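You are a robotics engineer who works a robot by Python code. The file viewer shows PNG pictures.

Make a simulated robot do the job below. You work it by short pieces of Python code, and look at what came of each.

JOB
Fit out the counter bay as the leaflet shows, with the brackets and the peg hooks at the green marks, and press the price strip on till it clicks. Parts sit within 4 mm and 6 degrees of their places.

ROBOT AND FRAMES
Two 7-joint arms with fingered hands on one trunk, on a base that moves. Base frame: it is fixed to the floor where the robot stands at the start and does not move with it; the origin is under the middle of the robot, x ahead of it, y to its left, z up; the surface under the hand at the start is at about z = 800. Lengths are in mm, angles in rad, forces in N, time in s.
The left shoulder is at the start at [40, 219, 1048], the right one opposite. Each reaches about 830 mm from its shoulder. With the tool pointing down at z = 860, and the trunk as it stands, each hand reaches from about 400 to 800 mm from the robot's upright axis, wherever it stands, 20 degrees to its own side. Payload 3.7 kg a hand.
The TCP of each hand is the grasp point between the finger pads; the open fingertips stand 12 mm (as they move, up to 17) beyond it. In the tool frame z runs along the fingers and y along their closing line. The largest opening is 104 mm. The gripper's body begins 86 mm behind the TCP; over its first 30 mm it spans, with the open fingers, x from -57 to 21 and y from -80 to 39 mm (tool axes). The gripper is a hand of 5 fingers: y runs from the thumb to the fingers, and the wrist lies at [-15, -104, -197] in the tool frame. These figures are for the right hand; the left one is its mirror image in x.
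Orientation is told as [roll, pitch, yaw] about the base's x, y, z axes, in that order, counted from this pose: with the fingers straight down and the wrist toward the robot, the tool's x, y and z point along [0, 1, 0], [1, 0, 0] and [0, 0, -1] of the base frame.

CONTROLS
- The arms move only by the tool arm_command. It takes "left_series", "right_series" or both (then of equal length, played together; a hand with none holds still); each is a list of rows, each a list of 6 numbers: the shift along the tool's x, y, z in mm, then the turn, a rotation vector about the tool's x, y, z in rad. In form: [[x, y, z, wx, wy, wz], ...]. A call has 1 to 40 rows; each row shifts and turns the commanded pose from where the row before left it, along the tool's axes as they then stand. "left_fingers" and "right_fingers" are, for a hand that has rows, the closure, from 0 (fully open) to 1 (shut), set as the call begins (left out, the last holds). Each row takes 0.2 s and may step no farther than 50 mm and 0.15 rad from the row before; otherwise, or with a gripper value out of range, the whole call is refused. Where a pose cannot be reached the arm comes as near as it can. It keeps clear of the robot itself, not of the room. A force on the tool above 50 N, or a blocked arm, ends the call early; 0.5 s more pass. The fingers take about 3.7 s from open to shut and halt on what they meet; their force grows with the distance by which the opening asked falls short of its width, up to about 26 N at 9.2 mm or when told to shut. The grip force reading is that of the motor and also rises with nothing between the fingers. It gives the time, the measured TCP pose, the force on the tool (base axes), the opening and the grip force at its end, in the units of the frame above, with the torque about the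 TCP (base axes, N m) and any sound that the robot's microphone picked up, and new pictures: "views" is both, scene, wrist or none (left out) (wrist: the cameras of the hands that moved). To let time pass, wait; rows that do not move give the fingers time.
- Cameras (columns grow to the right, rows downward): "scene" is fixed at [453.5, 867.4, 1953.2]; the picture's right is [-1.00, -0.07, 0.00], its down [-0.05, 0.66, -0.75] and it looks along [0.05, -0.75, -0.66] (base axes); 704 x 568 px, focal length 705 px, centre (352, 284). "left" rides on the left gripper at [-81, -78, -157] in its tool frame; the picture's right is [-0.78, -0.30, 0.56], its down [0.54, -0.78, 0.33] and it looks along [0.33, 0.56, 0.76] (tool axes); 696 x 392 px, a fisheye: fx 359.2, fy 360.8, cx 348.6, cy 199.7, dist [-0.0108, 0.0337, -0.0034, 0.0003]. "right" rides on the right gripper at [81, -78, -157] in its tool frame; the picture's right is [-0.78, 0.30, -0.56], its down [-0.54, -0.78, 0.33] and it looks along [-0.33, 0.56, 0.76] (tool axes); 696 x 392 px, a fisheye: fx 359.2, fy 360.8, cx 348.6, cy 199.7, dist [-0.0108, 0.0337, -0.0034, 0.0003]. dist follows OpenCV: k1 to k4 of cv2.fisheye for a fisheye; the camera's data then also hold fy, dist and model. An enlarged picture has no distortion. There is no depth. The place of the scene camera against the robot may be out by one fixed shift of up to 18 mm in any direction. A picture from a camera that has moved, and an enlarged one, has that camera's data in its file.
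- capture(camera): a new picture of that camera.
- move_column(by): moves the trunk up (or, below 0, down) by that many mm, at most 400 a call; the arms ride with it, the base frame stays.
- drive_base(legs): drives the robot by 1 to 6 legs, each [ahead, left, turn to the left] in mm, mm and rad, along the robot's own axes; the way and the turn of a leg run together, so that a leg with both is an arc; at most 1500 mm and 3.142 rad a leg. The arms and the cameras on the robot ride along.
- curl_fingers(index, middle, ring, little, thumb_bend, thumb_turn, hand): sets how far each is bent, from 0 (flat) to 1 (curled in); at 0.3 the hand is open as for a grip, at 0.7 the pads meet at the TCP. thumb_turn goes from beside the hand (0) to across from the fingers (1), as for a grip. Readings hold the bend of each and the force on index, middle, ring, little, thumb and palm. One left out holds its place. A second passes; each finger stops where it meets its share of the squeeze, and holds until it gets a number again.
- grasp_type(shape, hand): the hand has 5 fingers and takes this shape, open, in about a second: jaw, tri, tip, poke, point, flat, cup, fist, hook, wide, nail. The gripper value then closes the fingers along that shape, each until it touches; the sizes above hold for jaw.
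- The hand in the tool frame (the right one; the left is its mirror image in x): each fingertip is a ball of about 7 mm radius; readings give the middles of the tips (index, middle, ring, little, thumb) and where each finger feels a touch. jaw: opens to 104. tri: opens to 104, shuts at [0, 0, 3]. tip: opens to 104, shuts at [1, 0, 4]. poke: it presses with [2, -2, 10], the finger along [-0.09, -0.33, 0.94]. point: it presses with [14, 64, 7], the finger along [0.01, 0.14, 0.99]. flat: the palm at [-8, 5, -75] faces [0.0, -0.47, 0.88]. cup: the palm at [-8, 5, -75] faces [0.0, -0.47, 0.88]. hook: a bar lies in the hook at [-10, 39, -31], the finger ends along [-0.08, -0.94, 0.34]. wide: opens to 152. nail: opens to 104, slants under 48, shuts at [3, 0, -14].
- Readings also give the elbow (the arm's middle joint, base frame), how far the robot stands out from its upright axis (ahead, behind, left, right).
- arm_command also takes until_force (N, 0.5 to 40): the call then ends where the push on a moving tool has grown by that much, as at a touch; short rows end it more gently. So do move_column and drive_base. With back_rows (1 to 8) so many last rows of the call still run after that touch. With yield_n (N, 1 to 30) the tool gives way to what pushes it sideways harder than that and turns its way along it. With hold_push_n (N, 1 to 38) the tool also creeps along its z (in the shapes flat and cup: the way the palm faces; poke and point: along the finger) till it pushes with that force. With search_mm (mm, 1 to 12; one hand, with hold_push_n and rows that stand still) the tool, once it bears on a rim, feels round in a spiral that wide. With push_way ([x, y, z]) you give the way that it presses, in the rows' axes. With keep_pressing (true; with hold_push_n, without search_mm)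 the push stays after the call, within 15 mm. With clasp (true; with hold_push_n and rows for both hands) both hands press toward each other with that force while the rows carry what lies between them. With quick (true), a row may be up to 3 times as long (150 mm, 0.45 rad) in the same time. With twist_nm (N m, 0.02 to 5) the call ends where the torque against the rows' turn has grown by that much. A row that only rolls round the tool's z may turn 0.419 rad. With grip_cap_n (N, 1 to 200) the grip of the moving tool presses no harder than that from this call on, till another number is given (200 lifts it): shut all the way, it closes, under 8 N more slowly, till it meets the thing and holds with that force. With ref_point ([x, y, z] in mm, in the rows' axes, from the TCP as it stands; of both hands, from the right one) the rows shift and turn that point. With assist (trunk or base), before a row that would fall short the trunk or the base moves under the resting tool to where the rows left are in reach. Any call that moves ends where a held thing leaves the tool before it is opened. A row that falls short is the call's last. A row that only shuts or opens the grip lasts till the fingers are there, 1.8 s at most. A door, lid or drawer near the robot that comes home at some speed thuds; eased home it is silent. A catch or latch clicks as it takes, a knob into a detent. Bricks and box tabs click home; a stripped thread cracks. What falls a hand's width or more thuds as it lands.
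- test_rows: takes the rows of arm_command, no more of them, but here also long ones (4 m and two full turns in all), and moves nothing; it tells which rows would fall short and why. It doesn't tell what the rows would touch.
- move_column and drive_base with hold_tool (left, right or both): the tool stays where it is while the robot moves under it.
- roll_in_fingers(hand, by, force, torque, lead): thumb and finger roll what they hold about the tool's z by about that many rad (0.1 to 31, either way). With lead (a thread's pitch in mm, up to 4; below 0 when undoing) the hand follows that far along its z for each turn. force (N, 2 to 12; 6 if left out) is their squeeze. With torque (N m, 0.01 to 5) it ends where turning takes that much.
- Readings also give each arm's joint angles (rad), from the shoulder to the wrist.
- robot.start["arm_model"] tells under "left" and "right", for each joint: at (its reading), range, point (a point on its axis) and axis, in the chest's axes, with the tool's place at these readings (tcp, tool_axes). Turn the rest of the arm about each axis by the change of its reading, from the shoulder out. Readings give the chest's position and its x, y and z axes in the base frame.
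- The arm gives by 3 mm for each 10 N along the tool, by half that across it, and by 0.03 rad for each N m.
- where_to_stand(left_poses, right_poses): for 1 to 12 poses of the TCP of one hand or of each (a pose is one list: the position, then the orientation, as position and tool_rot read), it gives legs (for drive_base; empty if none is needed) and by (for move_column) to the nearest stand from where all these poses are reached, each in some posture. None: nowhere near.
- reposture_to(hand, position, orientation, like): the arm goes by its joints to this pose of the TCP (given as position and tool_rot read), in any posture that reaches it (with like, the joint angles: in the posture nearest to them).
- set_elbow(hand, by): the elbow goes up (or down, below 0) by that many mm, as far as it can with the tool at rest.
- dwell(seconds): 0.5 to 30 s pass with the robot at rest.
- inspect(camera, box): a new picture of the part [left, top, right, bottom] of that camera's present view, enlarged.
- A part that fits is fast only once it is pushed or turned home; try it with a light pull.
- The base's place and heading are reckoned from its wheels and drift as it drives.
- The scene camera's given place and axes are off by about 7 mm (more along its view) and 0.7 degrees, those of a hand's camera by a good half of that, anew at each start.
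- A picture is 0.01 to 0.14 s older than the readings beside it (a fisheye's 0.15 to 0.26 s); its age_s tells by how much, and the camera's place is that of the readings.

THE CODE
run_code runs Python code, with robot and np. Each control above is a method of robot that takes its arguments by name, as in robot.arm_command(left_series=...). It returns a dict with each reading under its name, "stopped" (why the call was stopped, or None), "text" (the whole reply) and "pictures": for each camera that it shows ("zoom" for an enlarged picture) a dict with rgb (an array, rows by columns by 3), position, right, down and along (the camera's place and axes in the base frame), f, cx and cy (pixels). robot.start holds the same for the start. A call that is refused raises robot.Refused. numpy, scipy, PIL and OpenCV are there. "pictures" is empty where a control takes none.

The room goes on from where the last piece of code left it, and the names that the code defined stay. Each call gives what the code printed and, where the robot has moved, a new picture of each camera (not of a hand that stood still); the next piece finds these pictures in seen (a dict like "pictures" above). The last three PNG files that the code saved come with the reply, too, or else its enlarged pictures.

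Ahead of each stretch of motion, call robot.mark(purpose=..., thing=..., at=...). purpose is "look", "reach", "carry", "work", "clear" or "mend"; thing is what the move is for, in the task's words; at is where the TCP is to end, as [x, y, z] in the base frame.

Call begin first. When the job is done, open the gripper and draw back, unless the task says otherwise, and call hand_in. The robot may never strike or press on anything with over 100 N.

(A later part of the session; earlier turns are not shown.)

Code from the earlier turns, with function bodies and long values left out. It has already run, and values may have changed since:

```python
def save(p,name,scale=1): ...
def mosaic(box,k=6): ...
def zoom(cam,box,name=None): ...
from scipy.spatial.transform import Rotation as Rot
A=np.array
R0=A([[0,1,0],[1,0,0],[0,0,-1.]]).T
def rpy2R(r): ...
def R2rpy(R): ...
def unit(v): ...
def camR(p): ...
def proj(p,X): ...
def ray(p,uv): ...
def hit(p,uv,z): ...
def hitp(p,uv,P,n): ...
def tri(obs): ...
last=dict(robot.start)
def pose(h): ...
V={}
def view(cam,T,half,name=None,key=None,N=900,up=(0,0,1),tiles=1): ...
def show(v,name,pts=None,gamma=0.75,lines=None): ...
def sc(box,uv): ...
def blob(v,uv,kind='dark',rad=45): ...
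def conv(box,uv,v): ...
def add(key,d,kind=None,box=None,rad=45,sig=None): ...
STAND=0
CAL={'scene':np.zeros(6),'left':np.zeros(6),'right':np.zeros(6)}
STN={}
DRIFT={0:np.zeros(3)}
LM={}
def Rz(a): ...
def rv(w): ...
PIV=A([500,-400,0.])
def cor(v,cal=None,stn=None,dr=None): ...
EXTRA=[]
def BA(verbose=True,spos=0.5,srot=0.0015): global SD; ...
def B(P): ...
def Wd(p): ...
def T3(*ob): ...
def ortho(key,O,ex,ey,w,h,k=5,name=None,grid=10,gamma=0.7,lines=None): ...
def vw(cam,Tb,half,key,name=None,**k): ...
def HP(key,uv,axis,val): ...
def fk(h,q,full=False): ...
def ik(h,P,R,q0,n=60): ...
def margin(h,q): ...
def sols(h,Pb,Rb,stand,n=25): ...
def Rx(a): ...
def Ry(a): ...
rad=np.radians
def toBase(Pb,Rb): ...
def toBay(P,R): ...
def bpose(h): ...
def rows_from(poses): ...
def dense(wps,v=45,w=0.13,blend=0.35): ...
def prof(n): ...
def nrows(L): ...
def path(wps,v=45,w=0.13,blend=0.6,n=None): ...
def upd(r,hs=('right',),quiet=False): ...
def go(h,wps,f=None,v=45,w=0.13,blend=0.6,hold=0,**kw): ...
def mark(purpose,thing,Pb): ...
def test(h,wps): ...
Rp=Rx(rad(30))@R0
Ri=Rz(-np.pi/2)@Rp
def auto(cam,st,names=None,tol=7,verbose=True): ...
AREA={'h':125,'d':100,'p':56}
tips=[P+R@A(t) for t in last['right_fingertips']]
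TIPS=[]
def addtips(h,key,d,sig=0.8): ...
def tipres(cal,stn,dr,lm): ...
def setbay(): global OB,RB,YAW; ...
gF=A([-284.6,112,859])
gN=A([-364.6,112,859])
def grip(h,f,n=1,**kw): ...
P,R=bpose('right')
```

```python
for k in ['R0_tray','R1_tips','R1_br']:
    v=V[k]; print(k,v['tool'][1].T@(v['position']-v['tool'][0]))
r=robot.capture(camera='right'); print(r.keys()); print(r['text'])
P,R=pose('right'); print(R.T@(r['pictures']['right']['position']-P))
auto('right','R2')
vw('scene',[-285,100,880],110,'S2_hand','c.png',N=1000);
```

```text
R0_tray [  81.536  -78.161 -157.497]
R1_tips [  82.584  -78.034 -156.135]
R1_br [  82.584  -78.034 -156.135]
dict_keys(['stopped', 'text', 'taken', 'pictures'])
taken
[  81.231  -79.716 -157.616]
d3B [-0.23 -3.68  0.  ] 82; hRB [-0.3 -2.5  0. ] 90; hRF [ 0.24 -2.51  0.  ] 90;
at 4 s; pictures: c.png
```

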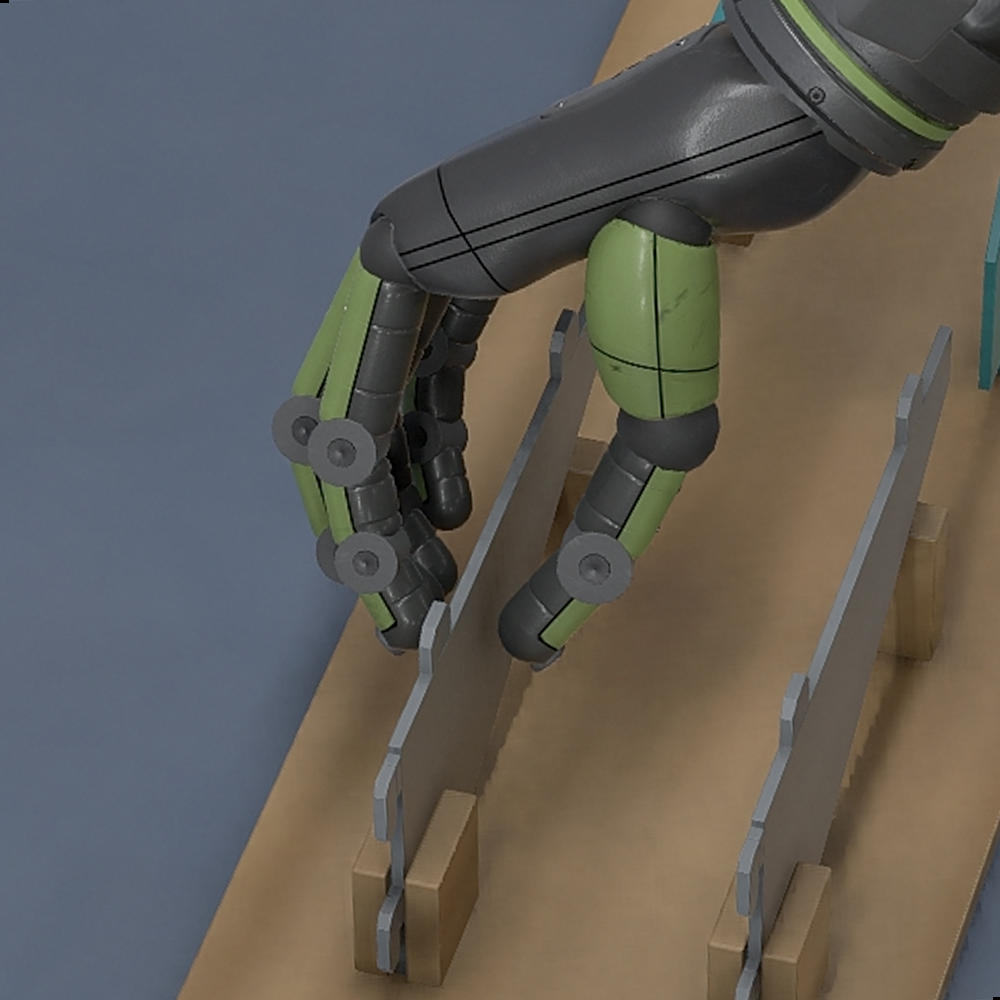

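```python
CT={}
for h in('left','right'):
    p=robot.start['pictures'][h]; P=A(robot.start[h+'_position']);R=rpy2R(robot.start[h+'_tool_rot'])
    CT[h]=(R.T@(p['position']-P),R.T@camR(p))
print(CT)
def refresh(h):
    p=robot.capture(camera=h)['pictures'][h]; R=camR(p)@CT[h][1].T
    last[h+'_position']=p['position']-R@CT[h][0]; last[h+'_tool_rot']=R2rpy(R); return bpose(h)
v=V['R1_tips']; R1=v['camR']@CT['right'][1].T; P1=v['position']-R1@CT['right'][0]
TIPS[:]=[(k,P1+R1@v['tool'][1].T@(X-v['tool'][0]),uv,s,sg) for k,X,uv,s,sg in TIPS]
refresh('right')
addtips('right','S2_hand',{3:(449,505),4:(531,629)})
def refit(verbose=True):
    BA(False); setbay()
    if verbose:
        print(OB,YAW)
        for h in CAL: print(h,CAL[h][:3],CAL[h][3:]*1000,SD[0][h][:3])
        print({k:(s[:3].round(1).tolist(),(s[3:]*1000).round(1).tolist()) for k,s in list(STN.items())[-4:]},DRIFT)
Pc,Rc=toBase(gF-[1,1.1,3.1],rv([-.004,.001,0])@Rp)
CMD={'right':(Pc,Rc),'left':(A(robot.start['left_position']),rpy2R(robot.start['left_tool_rot']))}
refit(); print(tipres(CAL,STN,DRIFT,LM).round(1))
print(bpose('right')[0],toBay(*CMD['right'])[0])
def cpose(h): return toBay(*CMD[h])
def go(h,wps,f=None,v=45,w=0.13,blend=0.6,hold=0,**kw):
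    rows=rows_from(path([cpose(h)]+list(wps),v,w,blend))+[[0.]*6]*hold
    a={h+'_series':rows}
    if f is not None: a[h+'_fingers']=f
    r=upd(robot.arm_command(**a,**kw),(h,))
    P,R=refresh(h); CMD[h]=toBase(*wps[-1]) if not r['stopped'] else pose(h)
    print('  rows',len(rows),'rest',P.round(1),'err',(P-A(wps[-1][0])).round(1),(Rot.from_matrix(R@wps[-1][1].T).as_rotvec()*1000).round(0))
    return r
```

```text
{'left': (array([ -82.145,  -77.464, -156.7  ]), array([[-0.775,  0.536,  0.334],
       [-0.296, -0.776,  0.557],
       [ 0.558,  0.333,  0.76 ]])), 'right': (array([  81.536,  -78.161, -157.497]), array([[-0.776, -0.534, -0.335],
       [ 0.296, -0.777,  0.555],
       [-0.557,  0.332,  0.761]]))}
[ 677.185 -495.482    0.716] -0.30486818542518845
scene [-5.062 -6.914  1.716] [-1.362 -6.015  4.899] [3.446 1.311 2.089]
left [-3.631 -3.201  0.281] [-0.324 -2.51   0.806] [1.025 1.237 1.125]
right [-2.864 -5.483 -1.874] [-2.47   9.727 -0.692] [0.694 0.537 0.696]
{'L0': ([-0.1, -0.1, -0.0], [-0.2, -0.0, -0.1]), 'R0': ([-0.2, 0.3, 0.3], [-0.1, -0.8, 0.0]), 'R1': ([0.2, -0.6, -0.7], [-0.5, 0.1, -0.3]), 'R2': ([-0.0, 0.5, 0.3], [1.4, -0.1, 0.8])} {0: array([0., 0., 0.])}
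[ 0.5 -0.4  0.4  1.  -0.5 -0.2  0.   0.2 -0.4 -0.9  0.1  0.2 -1.7  0.6 -1.4  0.1  1.6 -0.8 -0.2 -0.4  9.4  1.4]
[-286.098  111.327  857.399] [-285.442  110.214  857.184]
at 4 s; pictures: none, as the robot has not moved
```

```python
print(last['right_fingertips']); TIPS.pop(); refit()
mark('reach','first bracket',[-284.5,111,857.5])
go('right',[([-284.3,110.6,857.5],Rp)],f=1.0,hold=6); print(last['text'])
```

```text
[[5.8, 18.8, 4.5], [-10.0, 19.5, 3.0], [-27.5, 21.2, 0.6], [-42.2, 22.5, -11.2], [-0.6, -17.4, 2.3]]
[ 677.342 -495.763    0.726] -0.30520414081621694
scene [-4.464 -7.205  1.358] [-1.489 -6.146  4.506] [3.443 1.317 2.088]
left [-3.689 -2.889  0.402] [-0.423 -2.605  1.218] [1.025 1.233 1.126]
right [-2.914 -5.28  -1.741] [-2.703  9.731 -0.286] [0.691 0.538 0.696]
{'L0': ([-0.1, -0.1, -0.0], [-0.2, -0.0, -0.1]), 'R0': ([-0.2, 0.3, 0.3], [-0.2, -0.7, 0.0]), 'R1': ([0.3, -0.7, -0.6], [-0.6, -0.1, -0.3]), 'R2': ([0.0, 0.4, 0.3], [1.4, -0.3, 0.7])} {0: array([0., 0., 0.])}
t 6.2 stopped: None {'left_mean force': [0.04, 0.12, 0.03], 'right_mean force': [0.13, -0.16, -0.06], 'right_touch': [[5.7, 0.2, 3.5], [-10.8, -0.7, 3.0], [-26.8, -1.2, 1.7], [-43.3, -2.3, -12.2], [-0.5, -2.6, 2.8]], "right joints allow a turn about the tool's z of": [2.094, -0.349]}
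  right P [-283.4  111.1  858. ] F [0.5 0.4 0.3] T [ 0.02 -0.09  0.2 ] w 0.0 g 26.2 ff [12.7, 5.1, 3.4, 2.4, 23.5, 0.1]
  rows 7 rest [-284.1  111.   857.7] err [0.2 0.4 0.2] [-5. -6.  5.]
time_s: 6.2
left_position: [291.8, -39.5, 1298.4]
left_tool_rot: [0.001, 0.0, 0.002]
left_wrist_force: [0.0, 1.1, 0.4]
left_mean force: [0.04, 0.12, 0.03]
left_torque: [0.0, -0.01, 0.01]
left_width: 103.3
left_finger_force: 0.2
left_shape: jaw
left_bend: [0.3, 0.3, 0.3, 0.3, 0.3, 0.97]
left_finger forces: [0.0, 0.0, 0.0, 0.1, 0.0, 0.0]
left_fingertips: [[-6.1, 58.2, 3.2], [10.9, 59.3, 3.8], [27.6, 60.3, -0.1], [43.4, 57.0, -19.9], [0.0, -58.7, 2.0]]
left_joint angles: [2.651, 0.066, -1.279, 1.176, 1.881, -2.012, 1.244]
left_elbow: [185.2, 222.3, 1330.1]
right_position: [440.4, -304.6, 858.7]
right_tool_rot: [0.52, -0.006, -0.301]
right_wrist_force: [0.6, 0.2, 0.3]
right_mean force: [0.13, -0.16, -0.06]
right_torque: [-0.01, -0.09, 0.2]
right_width: 0.0
right_finger_force: 26.2
right_shape: jaw
right_bend: [0.7, 0.71, 0.71, 0.72, 0.69, 1.0]
right_finger forces: [12.7, 5.1, 3.4, 2.4, 23.5, 0.1]
right_fingertips: [[5.8, 4.3, 4.5], [-10.9, 3.7, 3.1], [-26.6, 3.3, 0.7], [-43.3, 2.8, -12.2], [0.6, -7.8, 2.1]]
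right_touch: [[5.7, 0.2, 3.5], [-10.8, -0.7, 3.0], [-26.8, -1.2, 1.7], [-43.3, -2.3, -12.2], [-0.5, -2.6, 2.8]]
right_joint angles: [0.454, 1.566, -0.538, 2.21, 1.136, -0.77, 1.293]
right_elbow: [60.4, -534.1, 1046.1]
right joints allow a turn about the tool's z of: [2.094, -0.349]
trunk travel left (down, up): [-285.0, 187.0]
robot x, y, heading: [-2.6, -1.5, 0.005]
stands out: [478.0, 406.0, 291.0, 605.0]
chest position: [-0.4, -1.8, 1045.8]
chest axes: [[1.0, 0.0, -0.0002], [0.0, 1.0, 0.0021], [0.0002, -0.0021, 1.0]]
at 6 s; pictures: scene, right
```

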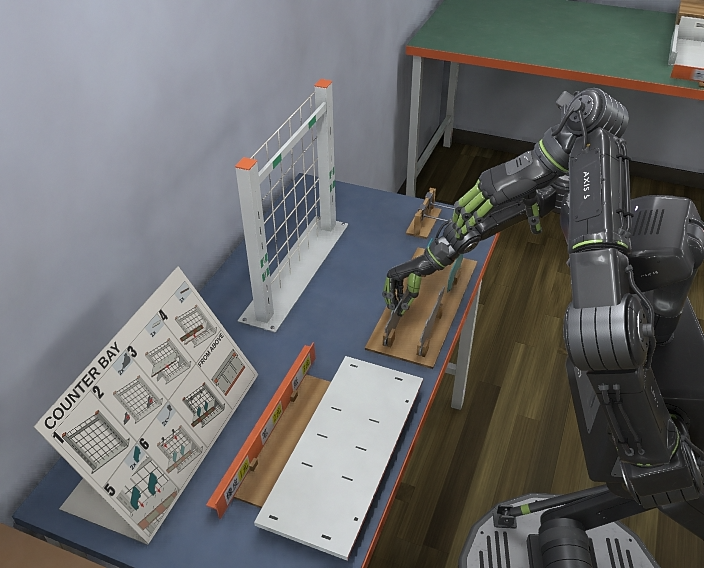

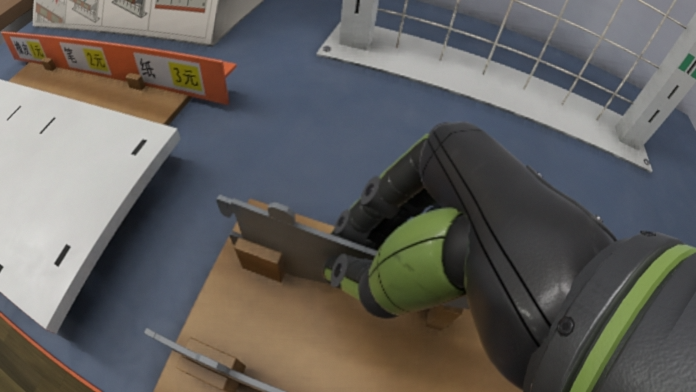

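```python
mark('carry','first bracket',[-66.6,-190,961])
p=cpose('right')[0]
go('right',[(p+[0,0,40],Rp)],v=15)
if not last['stopped']:
    go('right',[(p+[0,0,115],Rp),([-105,-190,971],Ri)]); print(last['right_fingertips'],last.get('right_touch'))
    vw('right',[-40,-190,965],70,'R3_br','a.png',N=1100)
    vw('scene',[-100,-190,965],120,'S3_br','b.png',N=1100);
```

```text
t 7.7 stopped: None {'right_touch': [[6.0, 1.4, 4.3], [-10.6, -0.7, 3.1], [-25.9, -2.5, -0.2], None, [-0.4, -2.8, 2.8]], "right joints allow a turn about the tool's z of": [2.094, -0.349]}
  right P [-282.8  109.1  901.3] F [ 0.   0.3 -2.7] T [0.03 0.01 0.  ] w 0.0 g 26.6 ff [15.1, 4.9, 2.0, 0.3, 22.2, 0.1]
  rows 5 rest [-284.3  111.3  900. ] err [0.  0.7 2.5] [-1.  1. -1.]
t 11.9 stopped: None {"right joints allow a turn about the tool's z of": [1.047, -1.571]}
  right P [-103.4 -191.4  971.1] F [ 0.6 -0.3  0.1] T [-0.04  0.03  0.  ] w 0.0 g 3.4 ff [0.1, 0.0, 0.1, 0.0, 0.1, 0.0]
  rows 16 rest [-104.1 -190.3  972. ] err [ 0.9 -0.3  1. ] [-5.  2.  2.]
[[6.5, 1.0, 3.9], [-12.3, 3.5, 4.5], [-27.0, 2.6, -0.2], [-41.5, 5.3, -12.4], [-1.6, -5.9, -0.8]] [[6.0, 1.4, 4.3], [-10.6, -0.7, 3.1], [-25.9, -2.5, -0.2], None, [-0.4, -2.8, 2.8]]
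at 12 s; pictures: scene, right, a.png, b.png
```

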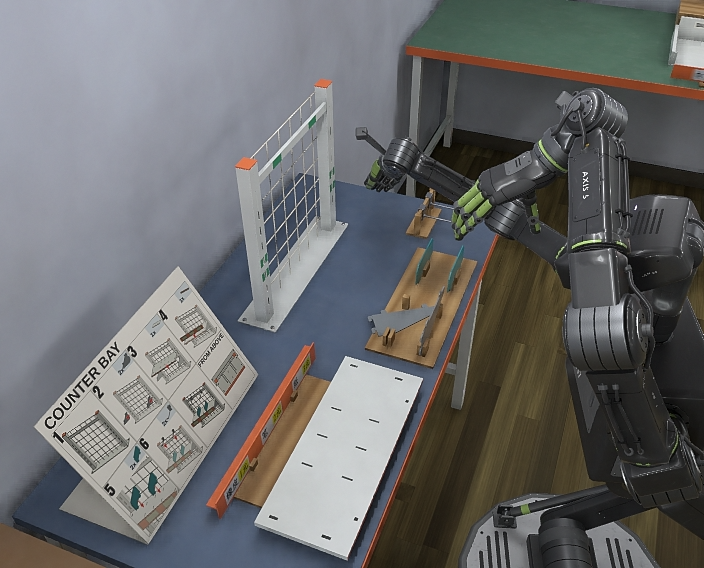

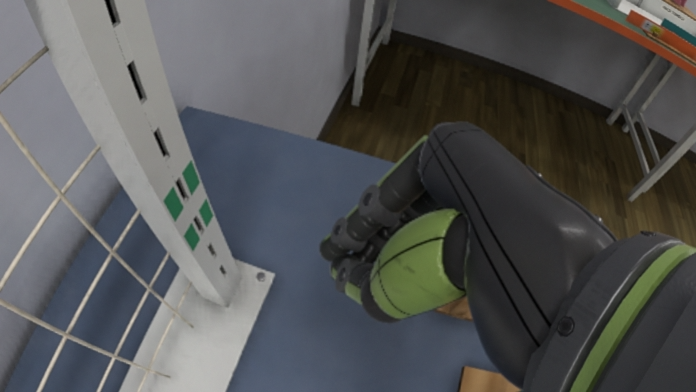

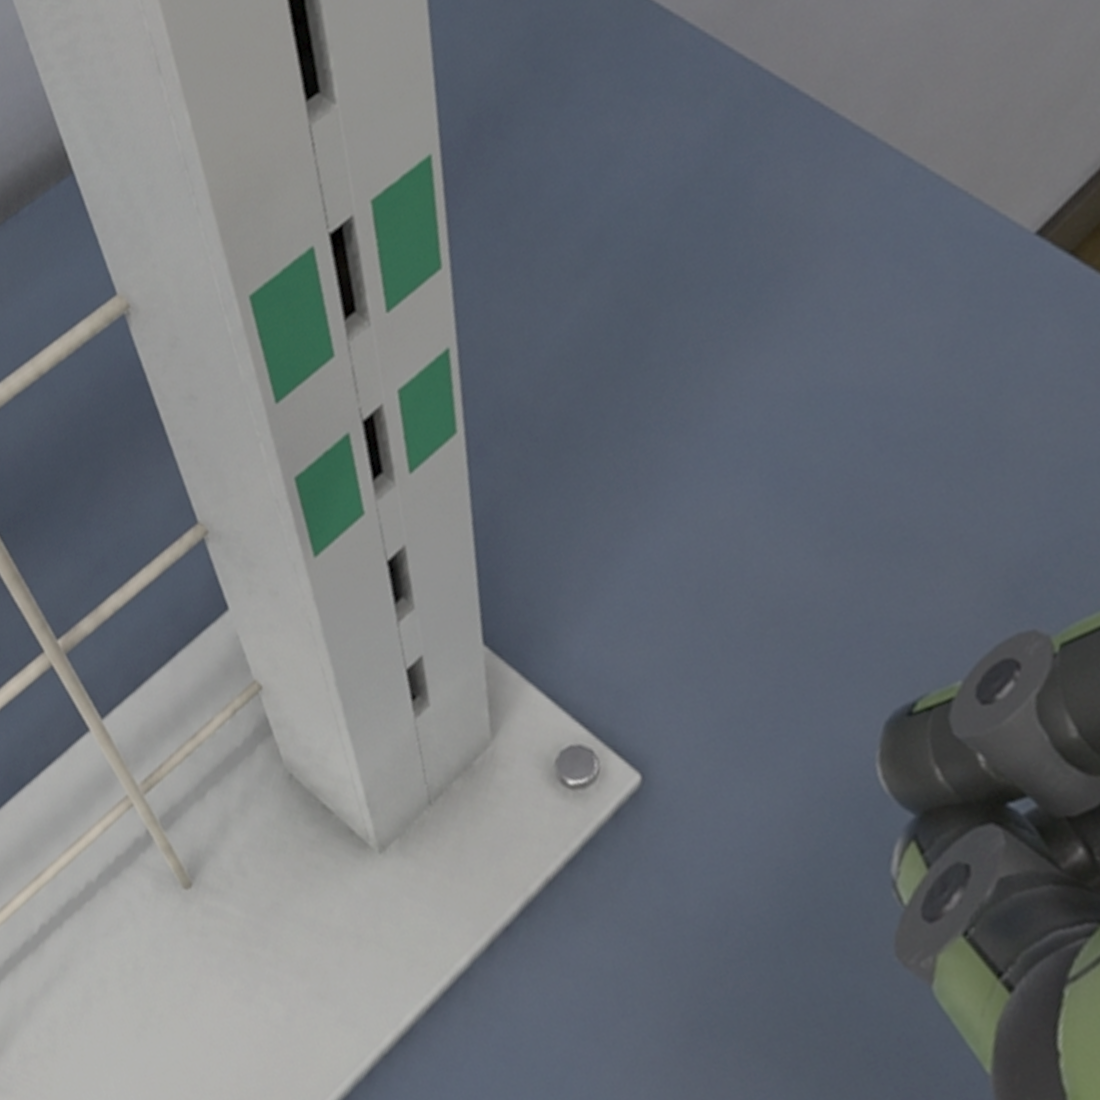

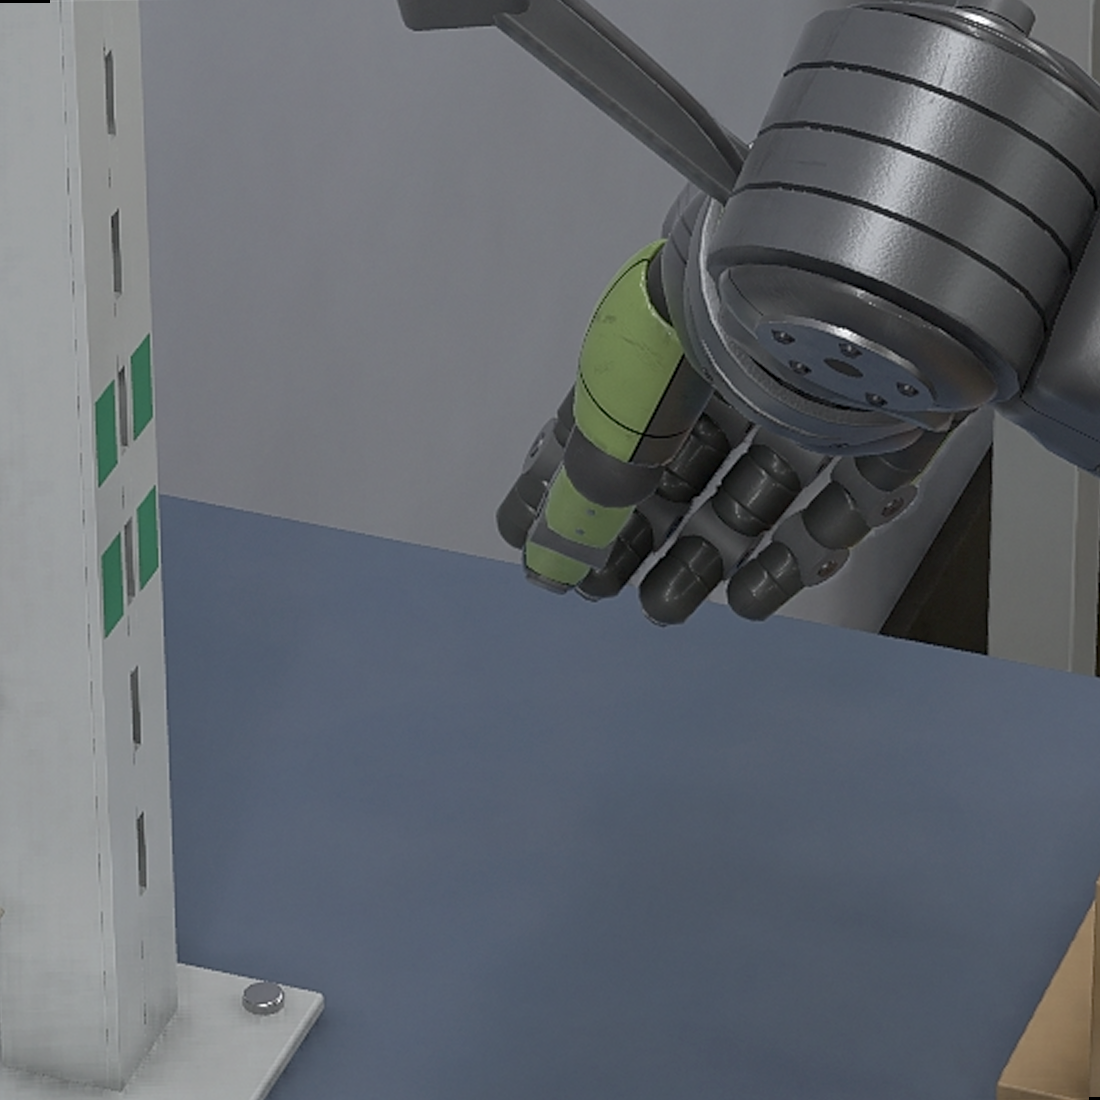

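```python
print(last['text'])
vw('scene',[-295,90,830],120,'S3_fall','a.png',N=1100)
refresh('left')
vw('left',[-295,90,830],130,'L3_fall','b.png',N=1100,tiles=2);
auto('right','R3'); add('R3_br',dict(sFR=(577,763)),sig=3); auto('left','L3'); refit()
```

```text
time_s: 11.9
left_position: [293.2, -39.5, 1297.8]
left_tool_rot: [0.001, 0.001, 0.002]
left_wrist_force: [0.6, 0.6, -0.5]
left_torque: [-0.01, 0.03, -0.02]
left_width: 103.3
left_finger_force: 0.0
left_shape: jaw
left_bend: [0.3, 0.3, 0.3, 0.3, 0.3, 0.97]
left_finger forces: [0.0, 0.1, 0.1, 0.0, 0.1, 0.1]
left_fingertips: [[-6.1, 58.2, 3.2], [10.9, 59.3, 3.8], [27.6, 60.3, -0.1], [43.4, 57.0, -19.9], [0.0, -58.7, 2.0]]
left_joint angles: [2.649, 0.07, -1.279, 1.18, 1.881, -2.011, 1.248]
left_elbow: [185.9, 221.8, 1329.4]
right_position: [521.2, -647.2, 971.8]
right_tool_rot: [0.522, -0.003, -1.875]
right_wrist_force: [0.5, -0.5, 0.1]
right_torque: [-0.03, 0.04, 0.0]
right_width: 0.0
right_finger_force: 3.4
right_shape: jaw
right_bend: [0.7, 0.71, 0.71, 0.71, 0.67, 1.0]
right_finger forces: [0.1, 0.0, 0.1, 0.0, 0.1, 0.0]
right_fingertips: [[6.5, 1.0, 3.9], [-12.3, 3.5, 4.5], [-27.0, 2.6, -0.2], [-41.5, 5.3, -12.4], [-1.6, -5.9, -0.8]]
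right_joint angles: [1.121, 1.08, -0.527, 1.314, 0.363, -1.758, 1.759]
right_elbow: [189.7, -494.7, 993.9]
right joints allow a turn about the tool's z of: [1.047, -1.571]
trunk travel left (down, up): [-285.0, 187.0]
robot x, y, heading: [-2.6, -1.5, 0.005]
stands out: [538.0, 405.0, 292.0, 684.0]
chest position: [0.1, -2.4, 1047.0]
chest axes: [[1.0, 0.0, -0.0008], [0.0, 1.0, 0.0024], [0.0008, -0.0024, 1.0]]
gR1a [ 0.   -2.44 -1.36] 239; gR1b [ 0.   -2.76 -1.35] 242; gR2a [ 0.   -2.38 -1.8 ] 242; gR2b [ 0.   -2.75 -1.92] 243; 
d1B [-0.69 -0.92  0.  ] 86; d1F [-0.69 -0.92  0.  ] 86; d2B [-0.7  -0.78  0.  ] 86; d2F [-0.57 -0.79  0.  ] 86; d3B [-0.56 -0.59  0.  ] 85; d3F [-0.54 -0.69  0.  ] 86; gL1a [ 0.   -0.23 -0.09] 231; gL1b [ 0.   -0.21 -0.03] 231; gL2a [ 0.   -0.28 -0.06] 231; gL2b [ 0.   -0.27 -0.14] 231; hLB [-1.03 -1.2   0.  ] 95; hLF [-0.84 -1.28  0.  ] 94; hRB [-0.4  -0.56  0.  ] 93; hRF [-0.36 -0.56  0.  ] 93; pL [-0.77 -1.08  0.  ] 47; pR [-0.46 -0.59  0.  ] 47; 
[ 676.781 -496.647    0.847] -0.3078850608005739
scene [-2.113 -6.847  1.613] [-1.605 -6.675  1.905] [2.848 1.283 2.03 ]
left [-3.384 -2.603  0.202] [-0.764 -1.855  4.063] [0.869 1.127 1.057]
right [-2.612 -5.532 -1.725] [-3.618  9.619  1.887] [0.554 0.511 0.662]
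{'R1': ([0.3, -1.0, -0.6], [-0.7, -0.3, -0.7]), 'R2': ([0.1, 0.2, 0.3], [1.1, -0.5, 0.4]), 'L3': ([0.1, -0.1, -0.0], [0.8, -0.3, -0.4]), 'R3': ([0.3, 0.3, -0.2], [0.5, -0.4, 0.6])} {0: array([0., 0., 0.])}
at 12 s; pictures: a.png, b.png
```

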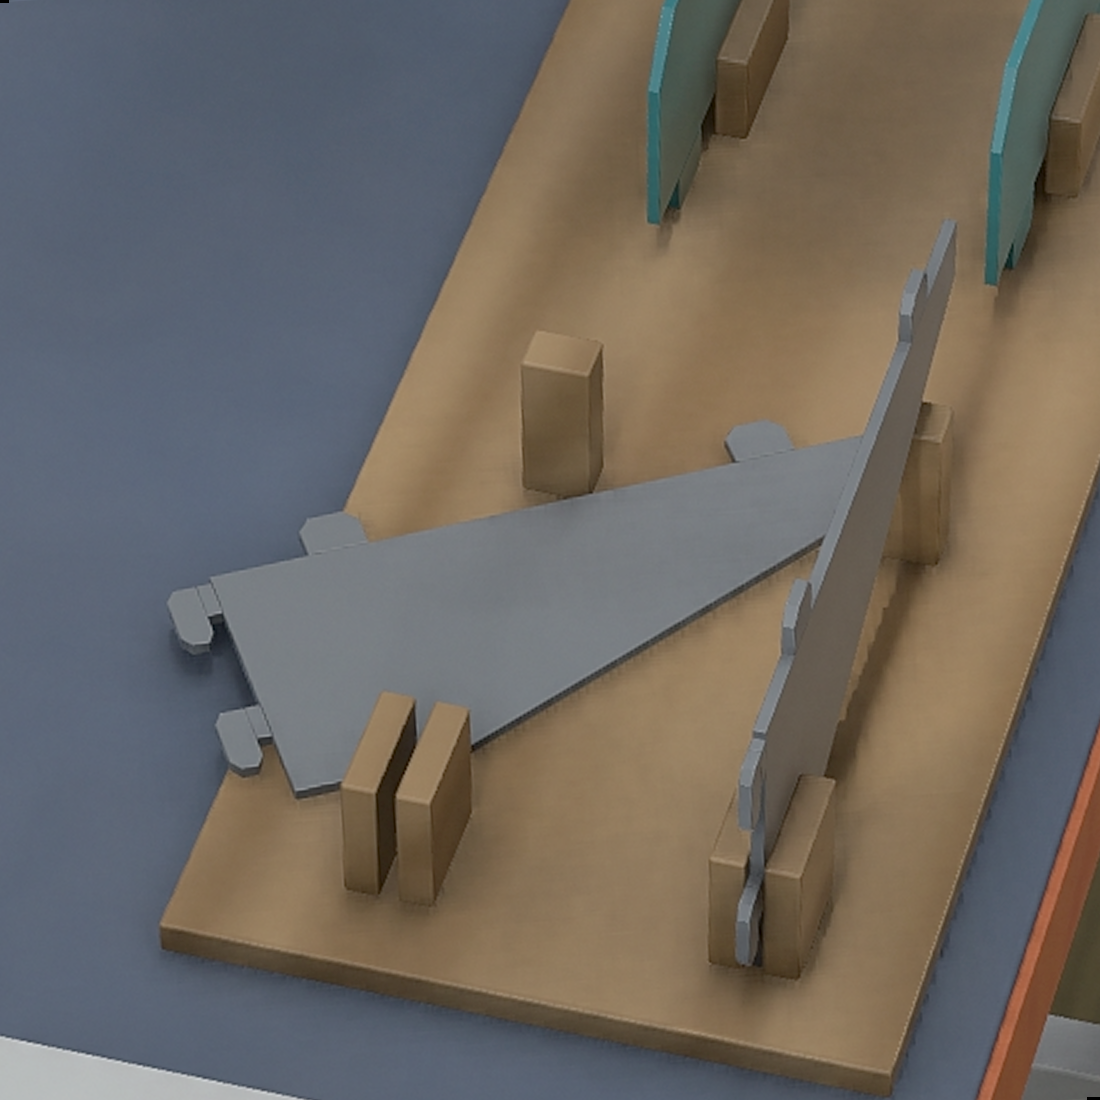

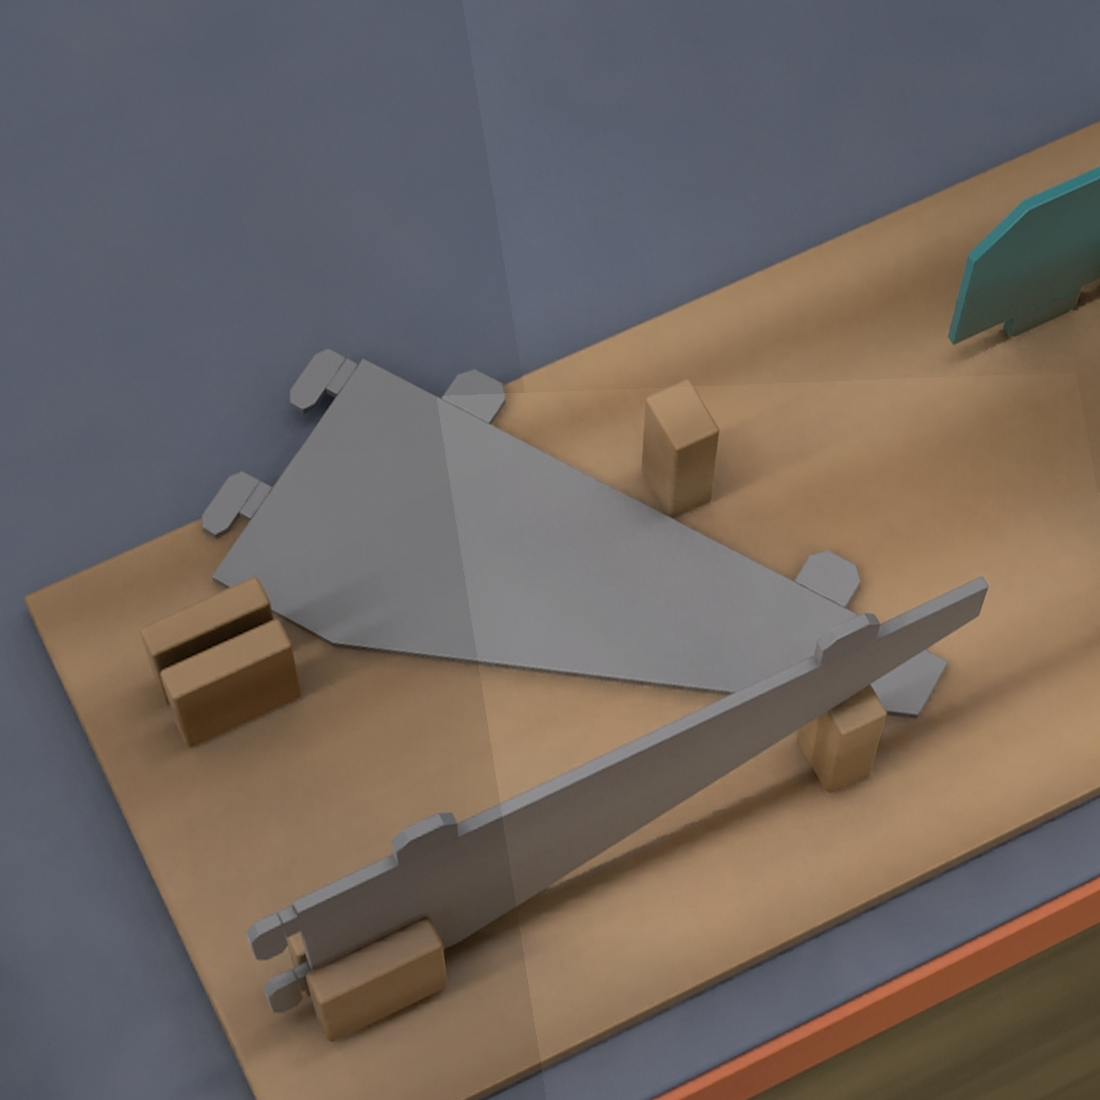

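```python
mark('reach','standing bracket',gN)
upd(robot.grasp_type(shape='tri',hand='right')); print(last['right_fingertips'],last['right_bend'])
refresh('right')
vw('scene',[-110,-190,1000],130,'S4_h','a.png',N=900);
test('right',[(gN+[0,-20,90],Rp),(gN,Rp)])
```

```text
t 12.8 stopped: None 
  right P [-102.7 -190.7  971.1] F [ 0.6  0.5 -0.2] T [-0.04  0.06  0.  ] w 96.5 g 0.0 ff [0.1, 0.1, 0.1, 0.0, 0.0, 0.0]
[[9.8, 57.1, 3.4], [-8.4, 57.9, 4.5], [-23.9, -7.6, -52.8], [-36.1, -9.0, -58.0], [0.2, -55.9, 1.6]] [0.31, 0.31, 0.94, 0.94, 0.35, 0.98]
every row is in reach
right fingertips at the last pose, as now bent (base frame): [[418.0, -285.0, 862.0], [418.0, -301.0, 853.0], [341.0, -322.0, 896.0], [336.0, -334.0, 896.0], [307.0, -259.0, 860.0]]
at 13 s; pictures: scene, right, a.png
```

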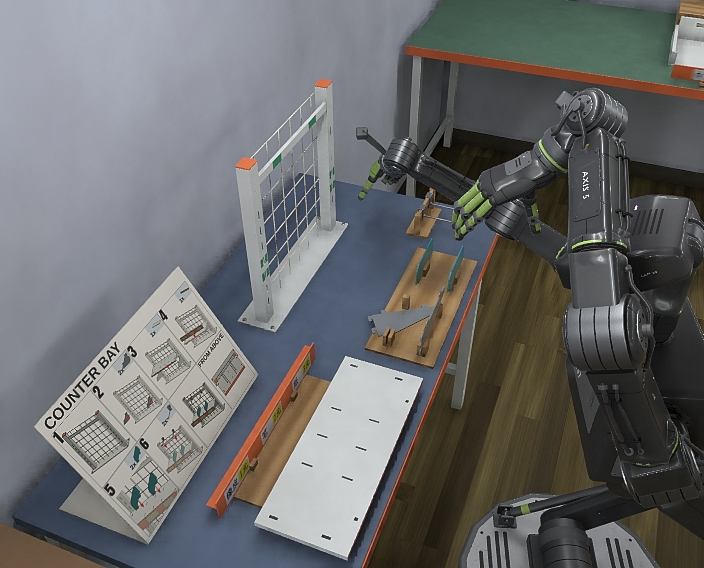

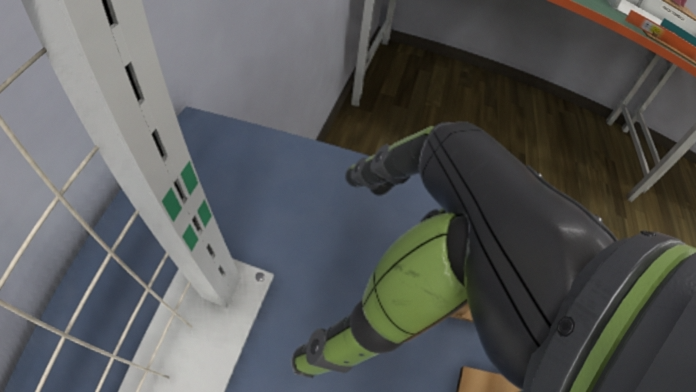

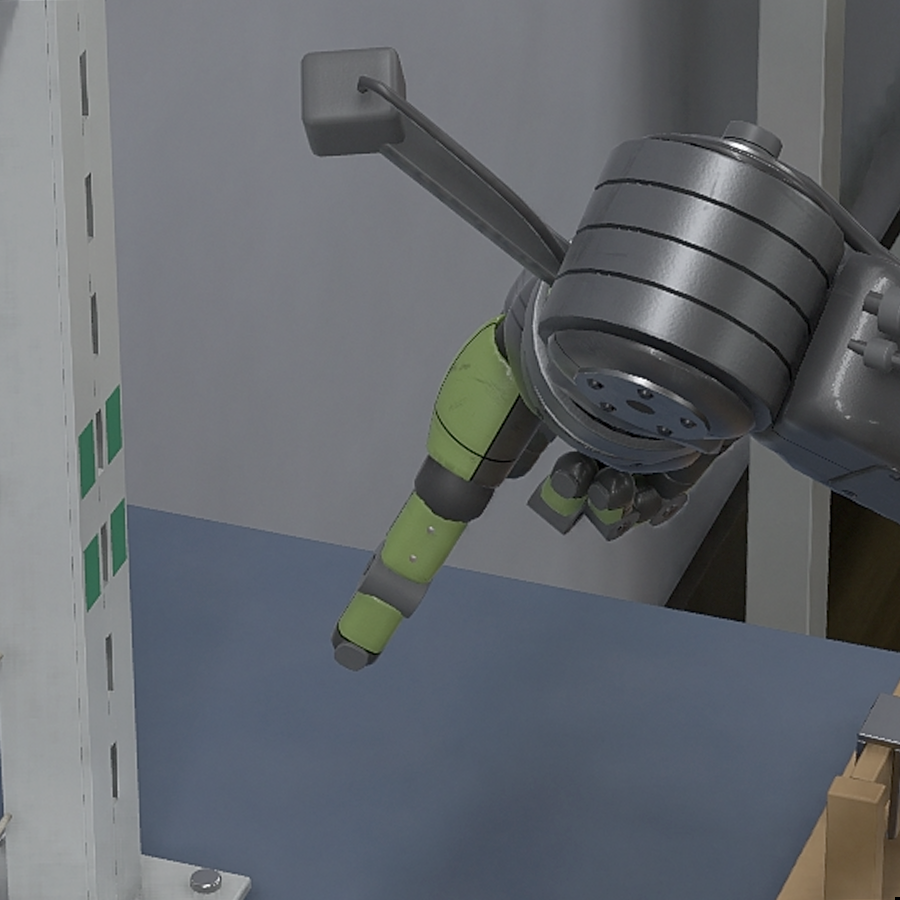

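```python
Rp=Rx(rad(12))@R0; Ri=Rz(-np.pi/2)@Rp
gN=A([-364.3,177.6-73,860])
def cambox(h,P,R):
    c,Rc=CT[h]; c=c+CAL[h][:3]
    return A([P+R@(c+Rc@A([a,b,d])) for a in(-14,14) for b in(-14,14) for d in(-28,2)])
print(cambox('right',A([-73,-190,973.5]),Ri).round(0))
mark('reach','standing bracket',gN)
go('right',[(gN+[30,-40,100],Rz(-.15)@Rp),(gN+[0,-2,30],Rp)],f=0.65)
print(last['right_fingertips'],last['right_joint angles'])
vw('scene',[-365,100,890],110,'S4_hand','a.png',N=1000);
vw('right',[-280,100,810],110,'R4_fall','b.png',N=1100);
auto('right','R4');
```

```text
[[  -6.  -98. 1169.]
 [ -11. -114. 1145.]
 [ -18.  -76. 1157.]
 [ -23.  -92. 1133.]
 [ -30. -106. 1180.]
 [ -35. -122. 1155.]
 [ -43.  -84. 1168.]
 [ -48. -101. 1143.]]
t 17.7 stopped: None {'right hand out of reach, approached as far as the arm can': 'row 15 (row 15: joint 4 at its end (1 is at the shoulder); short by 7.0 mm and 0.017 rad)', "right joints allow a turn about the tool's z of": [1.571, -4.189]}
  right P [-362.4   98.   897.5] F [-0.4  0.1  0.7] T [-0.01 -0.   -0.01] w 36.5 g 0.0 ff [0.0, 0.1, 0.1, 0.1, 0.1, 0.0]
  rows 15 rest [-363.5   99.2  896.6] err [ 0.8 -3.4  6.6] [ -0.   4. -11.]
[[7.9, 24.4, 4.2], [-8.9, 25.2, 3.7], [-24.4, -8.6, -55.7], [-35.8, -8.0, -62.0], [0.0, -26.2, 2.3]] [0.618, 1.56, -0.417, 2.51, 1.161, -1.335, 1.375]
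d3B [-1.44 -1.93  0.  ] 83; gR1a [ 0.   -0.06 -1.98] 231; gR1b [ 0.    0.13 -1.88] 231; gR2a [ 0.   -0.12 -1.87] 231; gR2b [ 0.    0.02 -1.86] 231; hRB [-1.54 -1.17  0.  ] 91; hRF [-0.8  -1.05  0.  ] 91; pR [-0.61 -1.33  0.  ] 46;
at 18 s; pictures: scene, right, a.png, b.png
```

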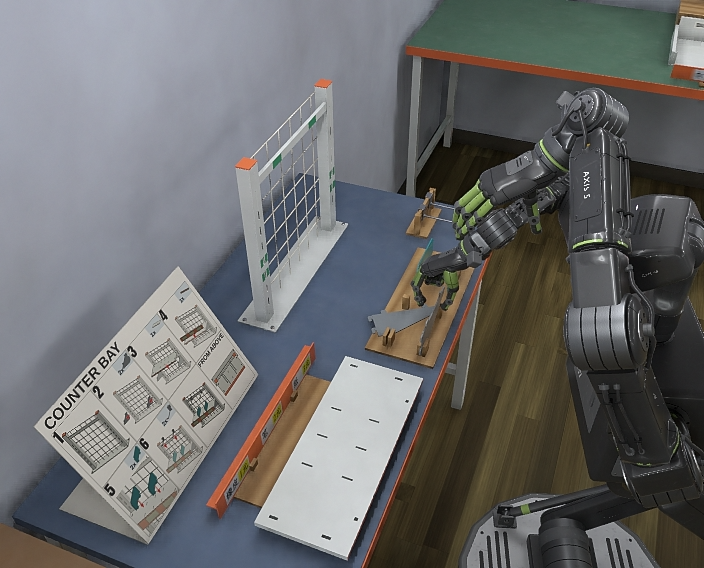

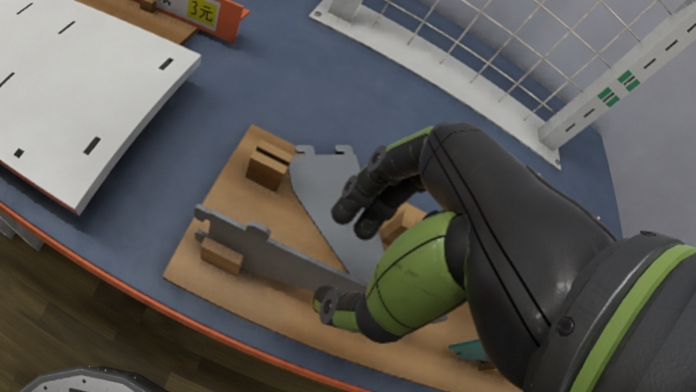

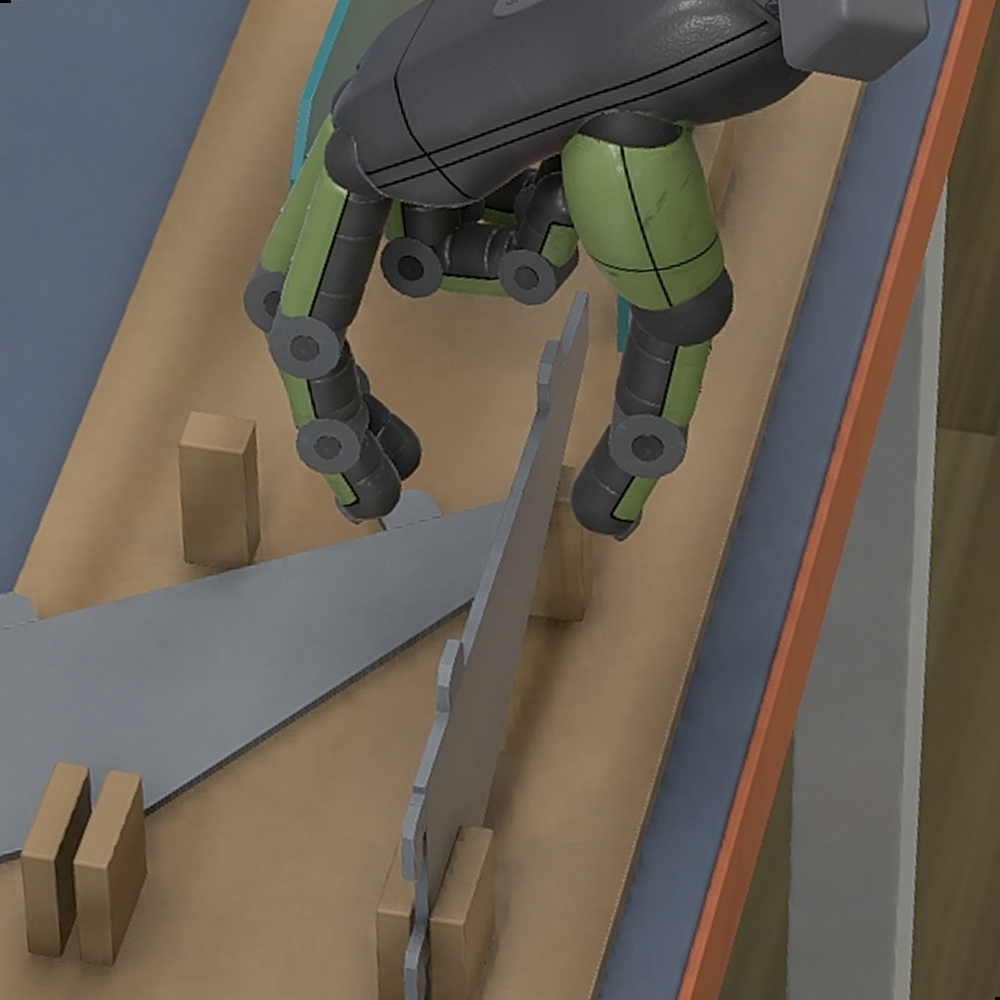

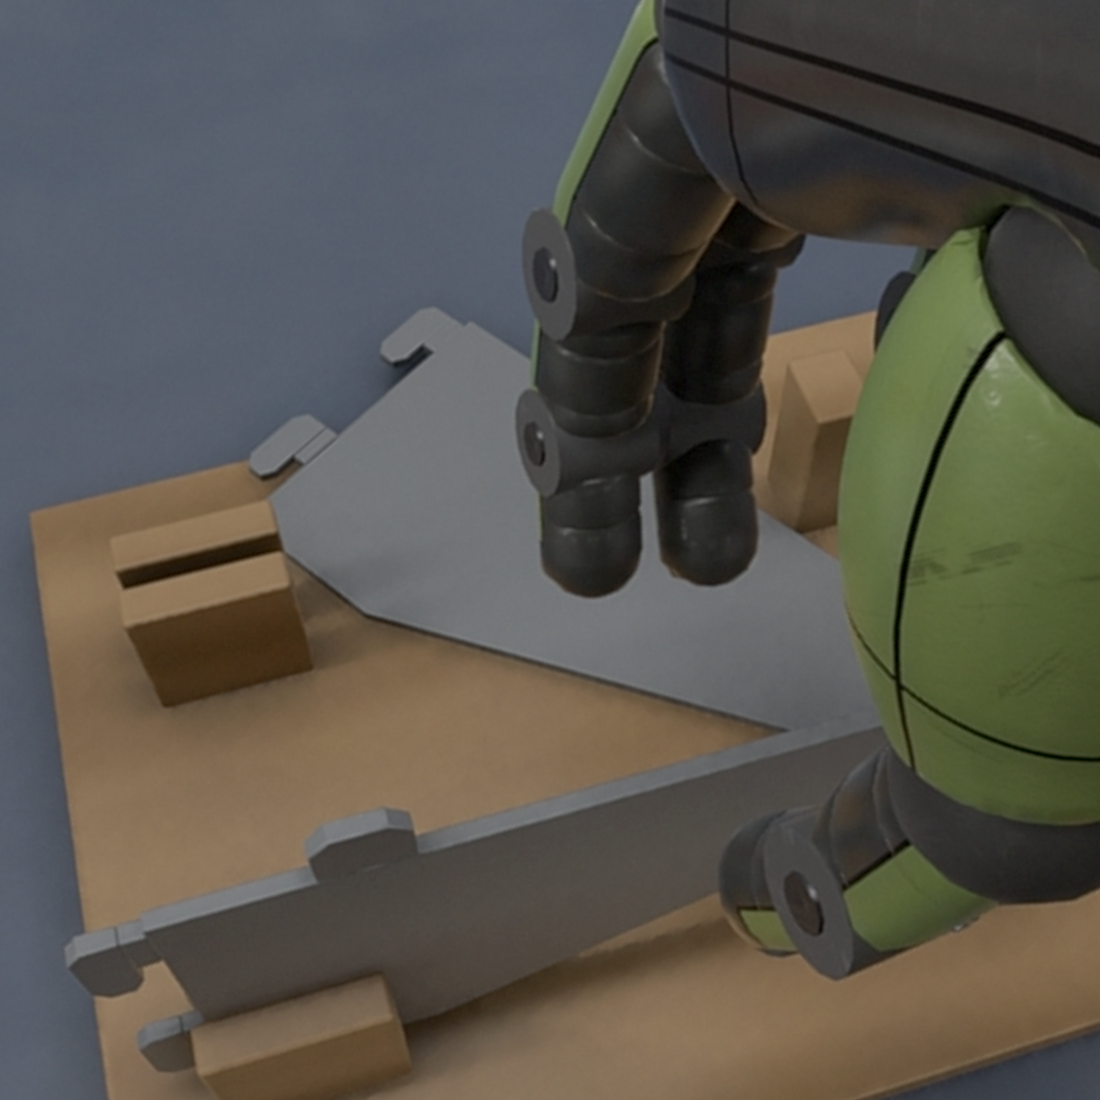

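```python
addtips('right','S4_hand',{0:(372,491),1:(393,453),4:(605,504)})
addtips('right','R4_fall',{0:(591,548),1:(709,537)})
add('R4_fall',dict(tLB=(31,513)),sig=3)
refit(); print(tipres(CAL,STN,DRIFT,LM).round(1))
P,R=bpose('right')
def intool(key,uv,h,axis,val):
    P,R=bpose(h); n=R[:,axis]; return R.T@(B(hitp(cor(V[key]),uv,Wd(P+n*val),RB@n))-P)
print('ring PIP',intool('S4_hand',(411,266),'right',0,-18),'DIP',intool('S4_hand',(527,277),'right',0,-17))
print('index PIP',intool('S4_hand',(305,348),'right',0,16),'DIP',intool('S4_hand',(327,446),'right',0,15),'thumb IP',intool('S4_hand',(645,446),'right',0,8))
upd(robot.move_column(by=150,hold_tool='right')); print(refresh('right')[0],last['right_joint angles'],last['chest position'])
refresh('left'); CMD['left']=pose('left'); CMD['right']=pose('right')
test('right',[(gN,Rp),(gN+[0,0,55],Rp),(gN+[60,-20,80],Rp),([-110,-190,974],Ri),([-73,-190,974],Ri),([-73,-190,963],Ri),([-100,-190,1020],Ri)])
```

```text
[ 676.752 -496.626    0.738] -0.3072896004290815
scene [-3.05  -6.755  2.145] [-1.394 -6.548  2.612] [2.681 1.228 1.965]
left [-3.656 -3.081  0.215] [-0.864 -1.807  3.341] [0.832 1.086 1.022]
right [-2.705 -5.892 -1.991] [-4.052  9.587  1.206] [0.506 0.453 0.612]
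{'R2': ([0.1, 0.2, 0.1], [0.8, -0.2, 0.5]), 'L3': ([0.1, -0.1, -0.0], [0.7, -0.3, -0.4]), 'R3': ([0.3, 0.2, -0.2], [0.4, -0.5, 0.6]), 'R4': ([-0.1, 0.2, 0.7], [-0.3, -1.5, -0.2])} {0: array([0., 0., 0.])}
[ 0.3 -0.6  0.1  0.8 -0.8 -0.5 -0.  -0.1 -0.5 -0.5 -0.1  0.6 -1.9  0.9 -1.7  0.5  1.4 -0.5 -0.4 -0.1  1.   0.4 -0.6 -0.1  1.1 -0.7  1.1  1.   0.  -0.7]
ring PIP [-18.     24.202 -38.899] DIP [-17.     -2.095 -40.987]
index PIP [ 16.     39.289 -34.26 ] DIP [15.    34.008 -9.996] thumb IP [  8.    -35.054 -17.875]
t 18.7 stopped: None {'right hand out of reach, approached as far as the arm can': 'row 1'}
  right P [-361.1   98.3  898.2] F [-0.6 -0.1  0. ] T [-0.04  0.01  0.01] w 36.5 g 0.1 ff [0.0, 0.0, 0.0, 0.0, 0.0, 0.0]
[-362.063   98.77   895.802] [0.578, 1.571, -0.435, 2.512, 1.115, -1.297, 1.391] [0.6, -1.6, 1060.4]
right hand would fall short: row 1 (row 1: joint 4 at its end (1 is at the shoulder); short by 24.0 mm and 0.017 rad; another posture of the arm reaches the last pose; with assist the robot looks for a place from which the rows are in reach)
right fingertips at the last pose, as now bent (base frame): [[527.0, -674.0, 1021.0], [510.0, -669.0, 1018.0], [493.0, -629.0, 1073.0], [482.0, -625.0, 1076.0], [534.0, -623.0, 1020.0]]
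at 19 s; pictures: scene, left
```

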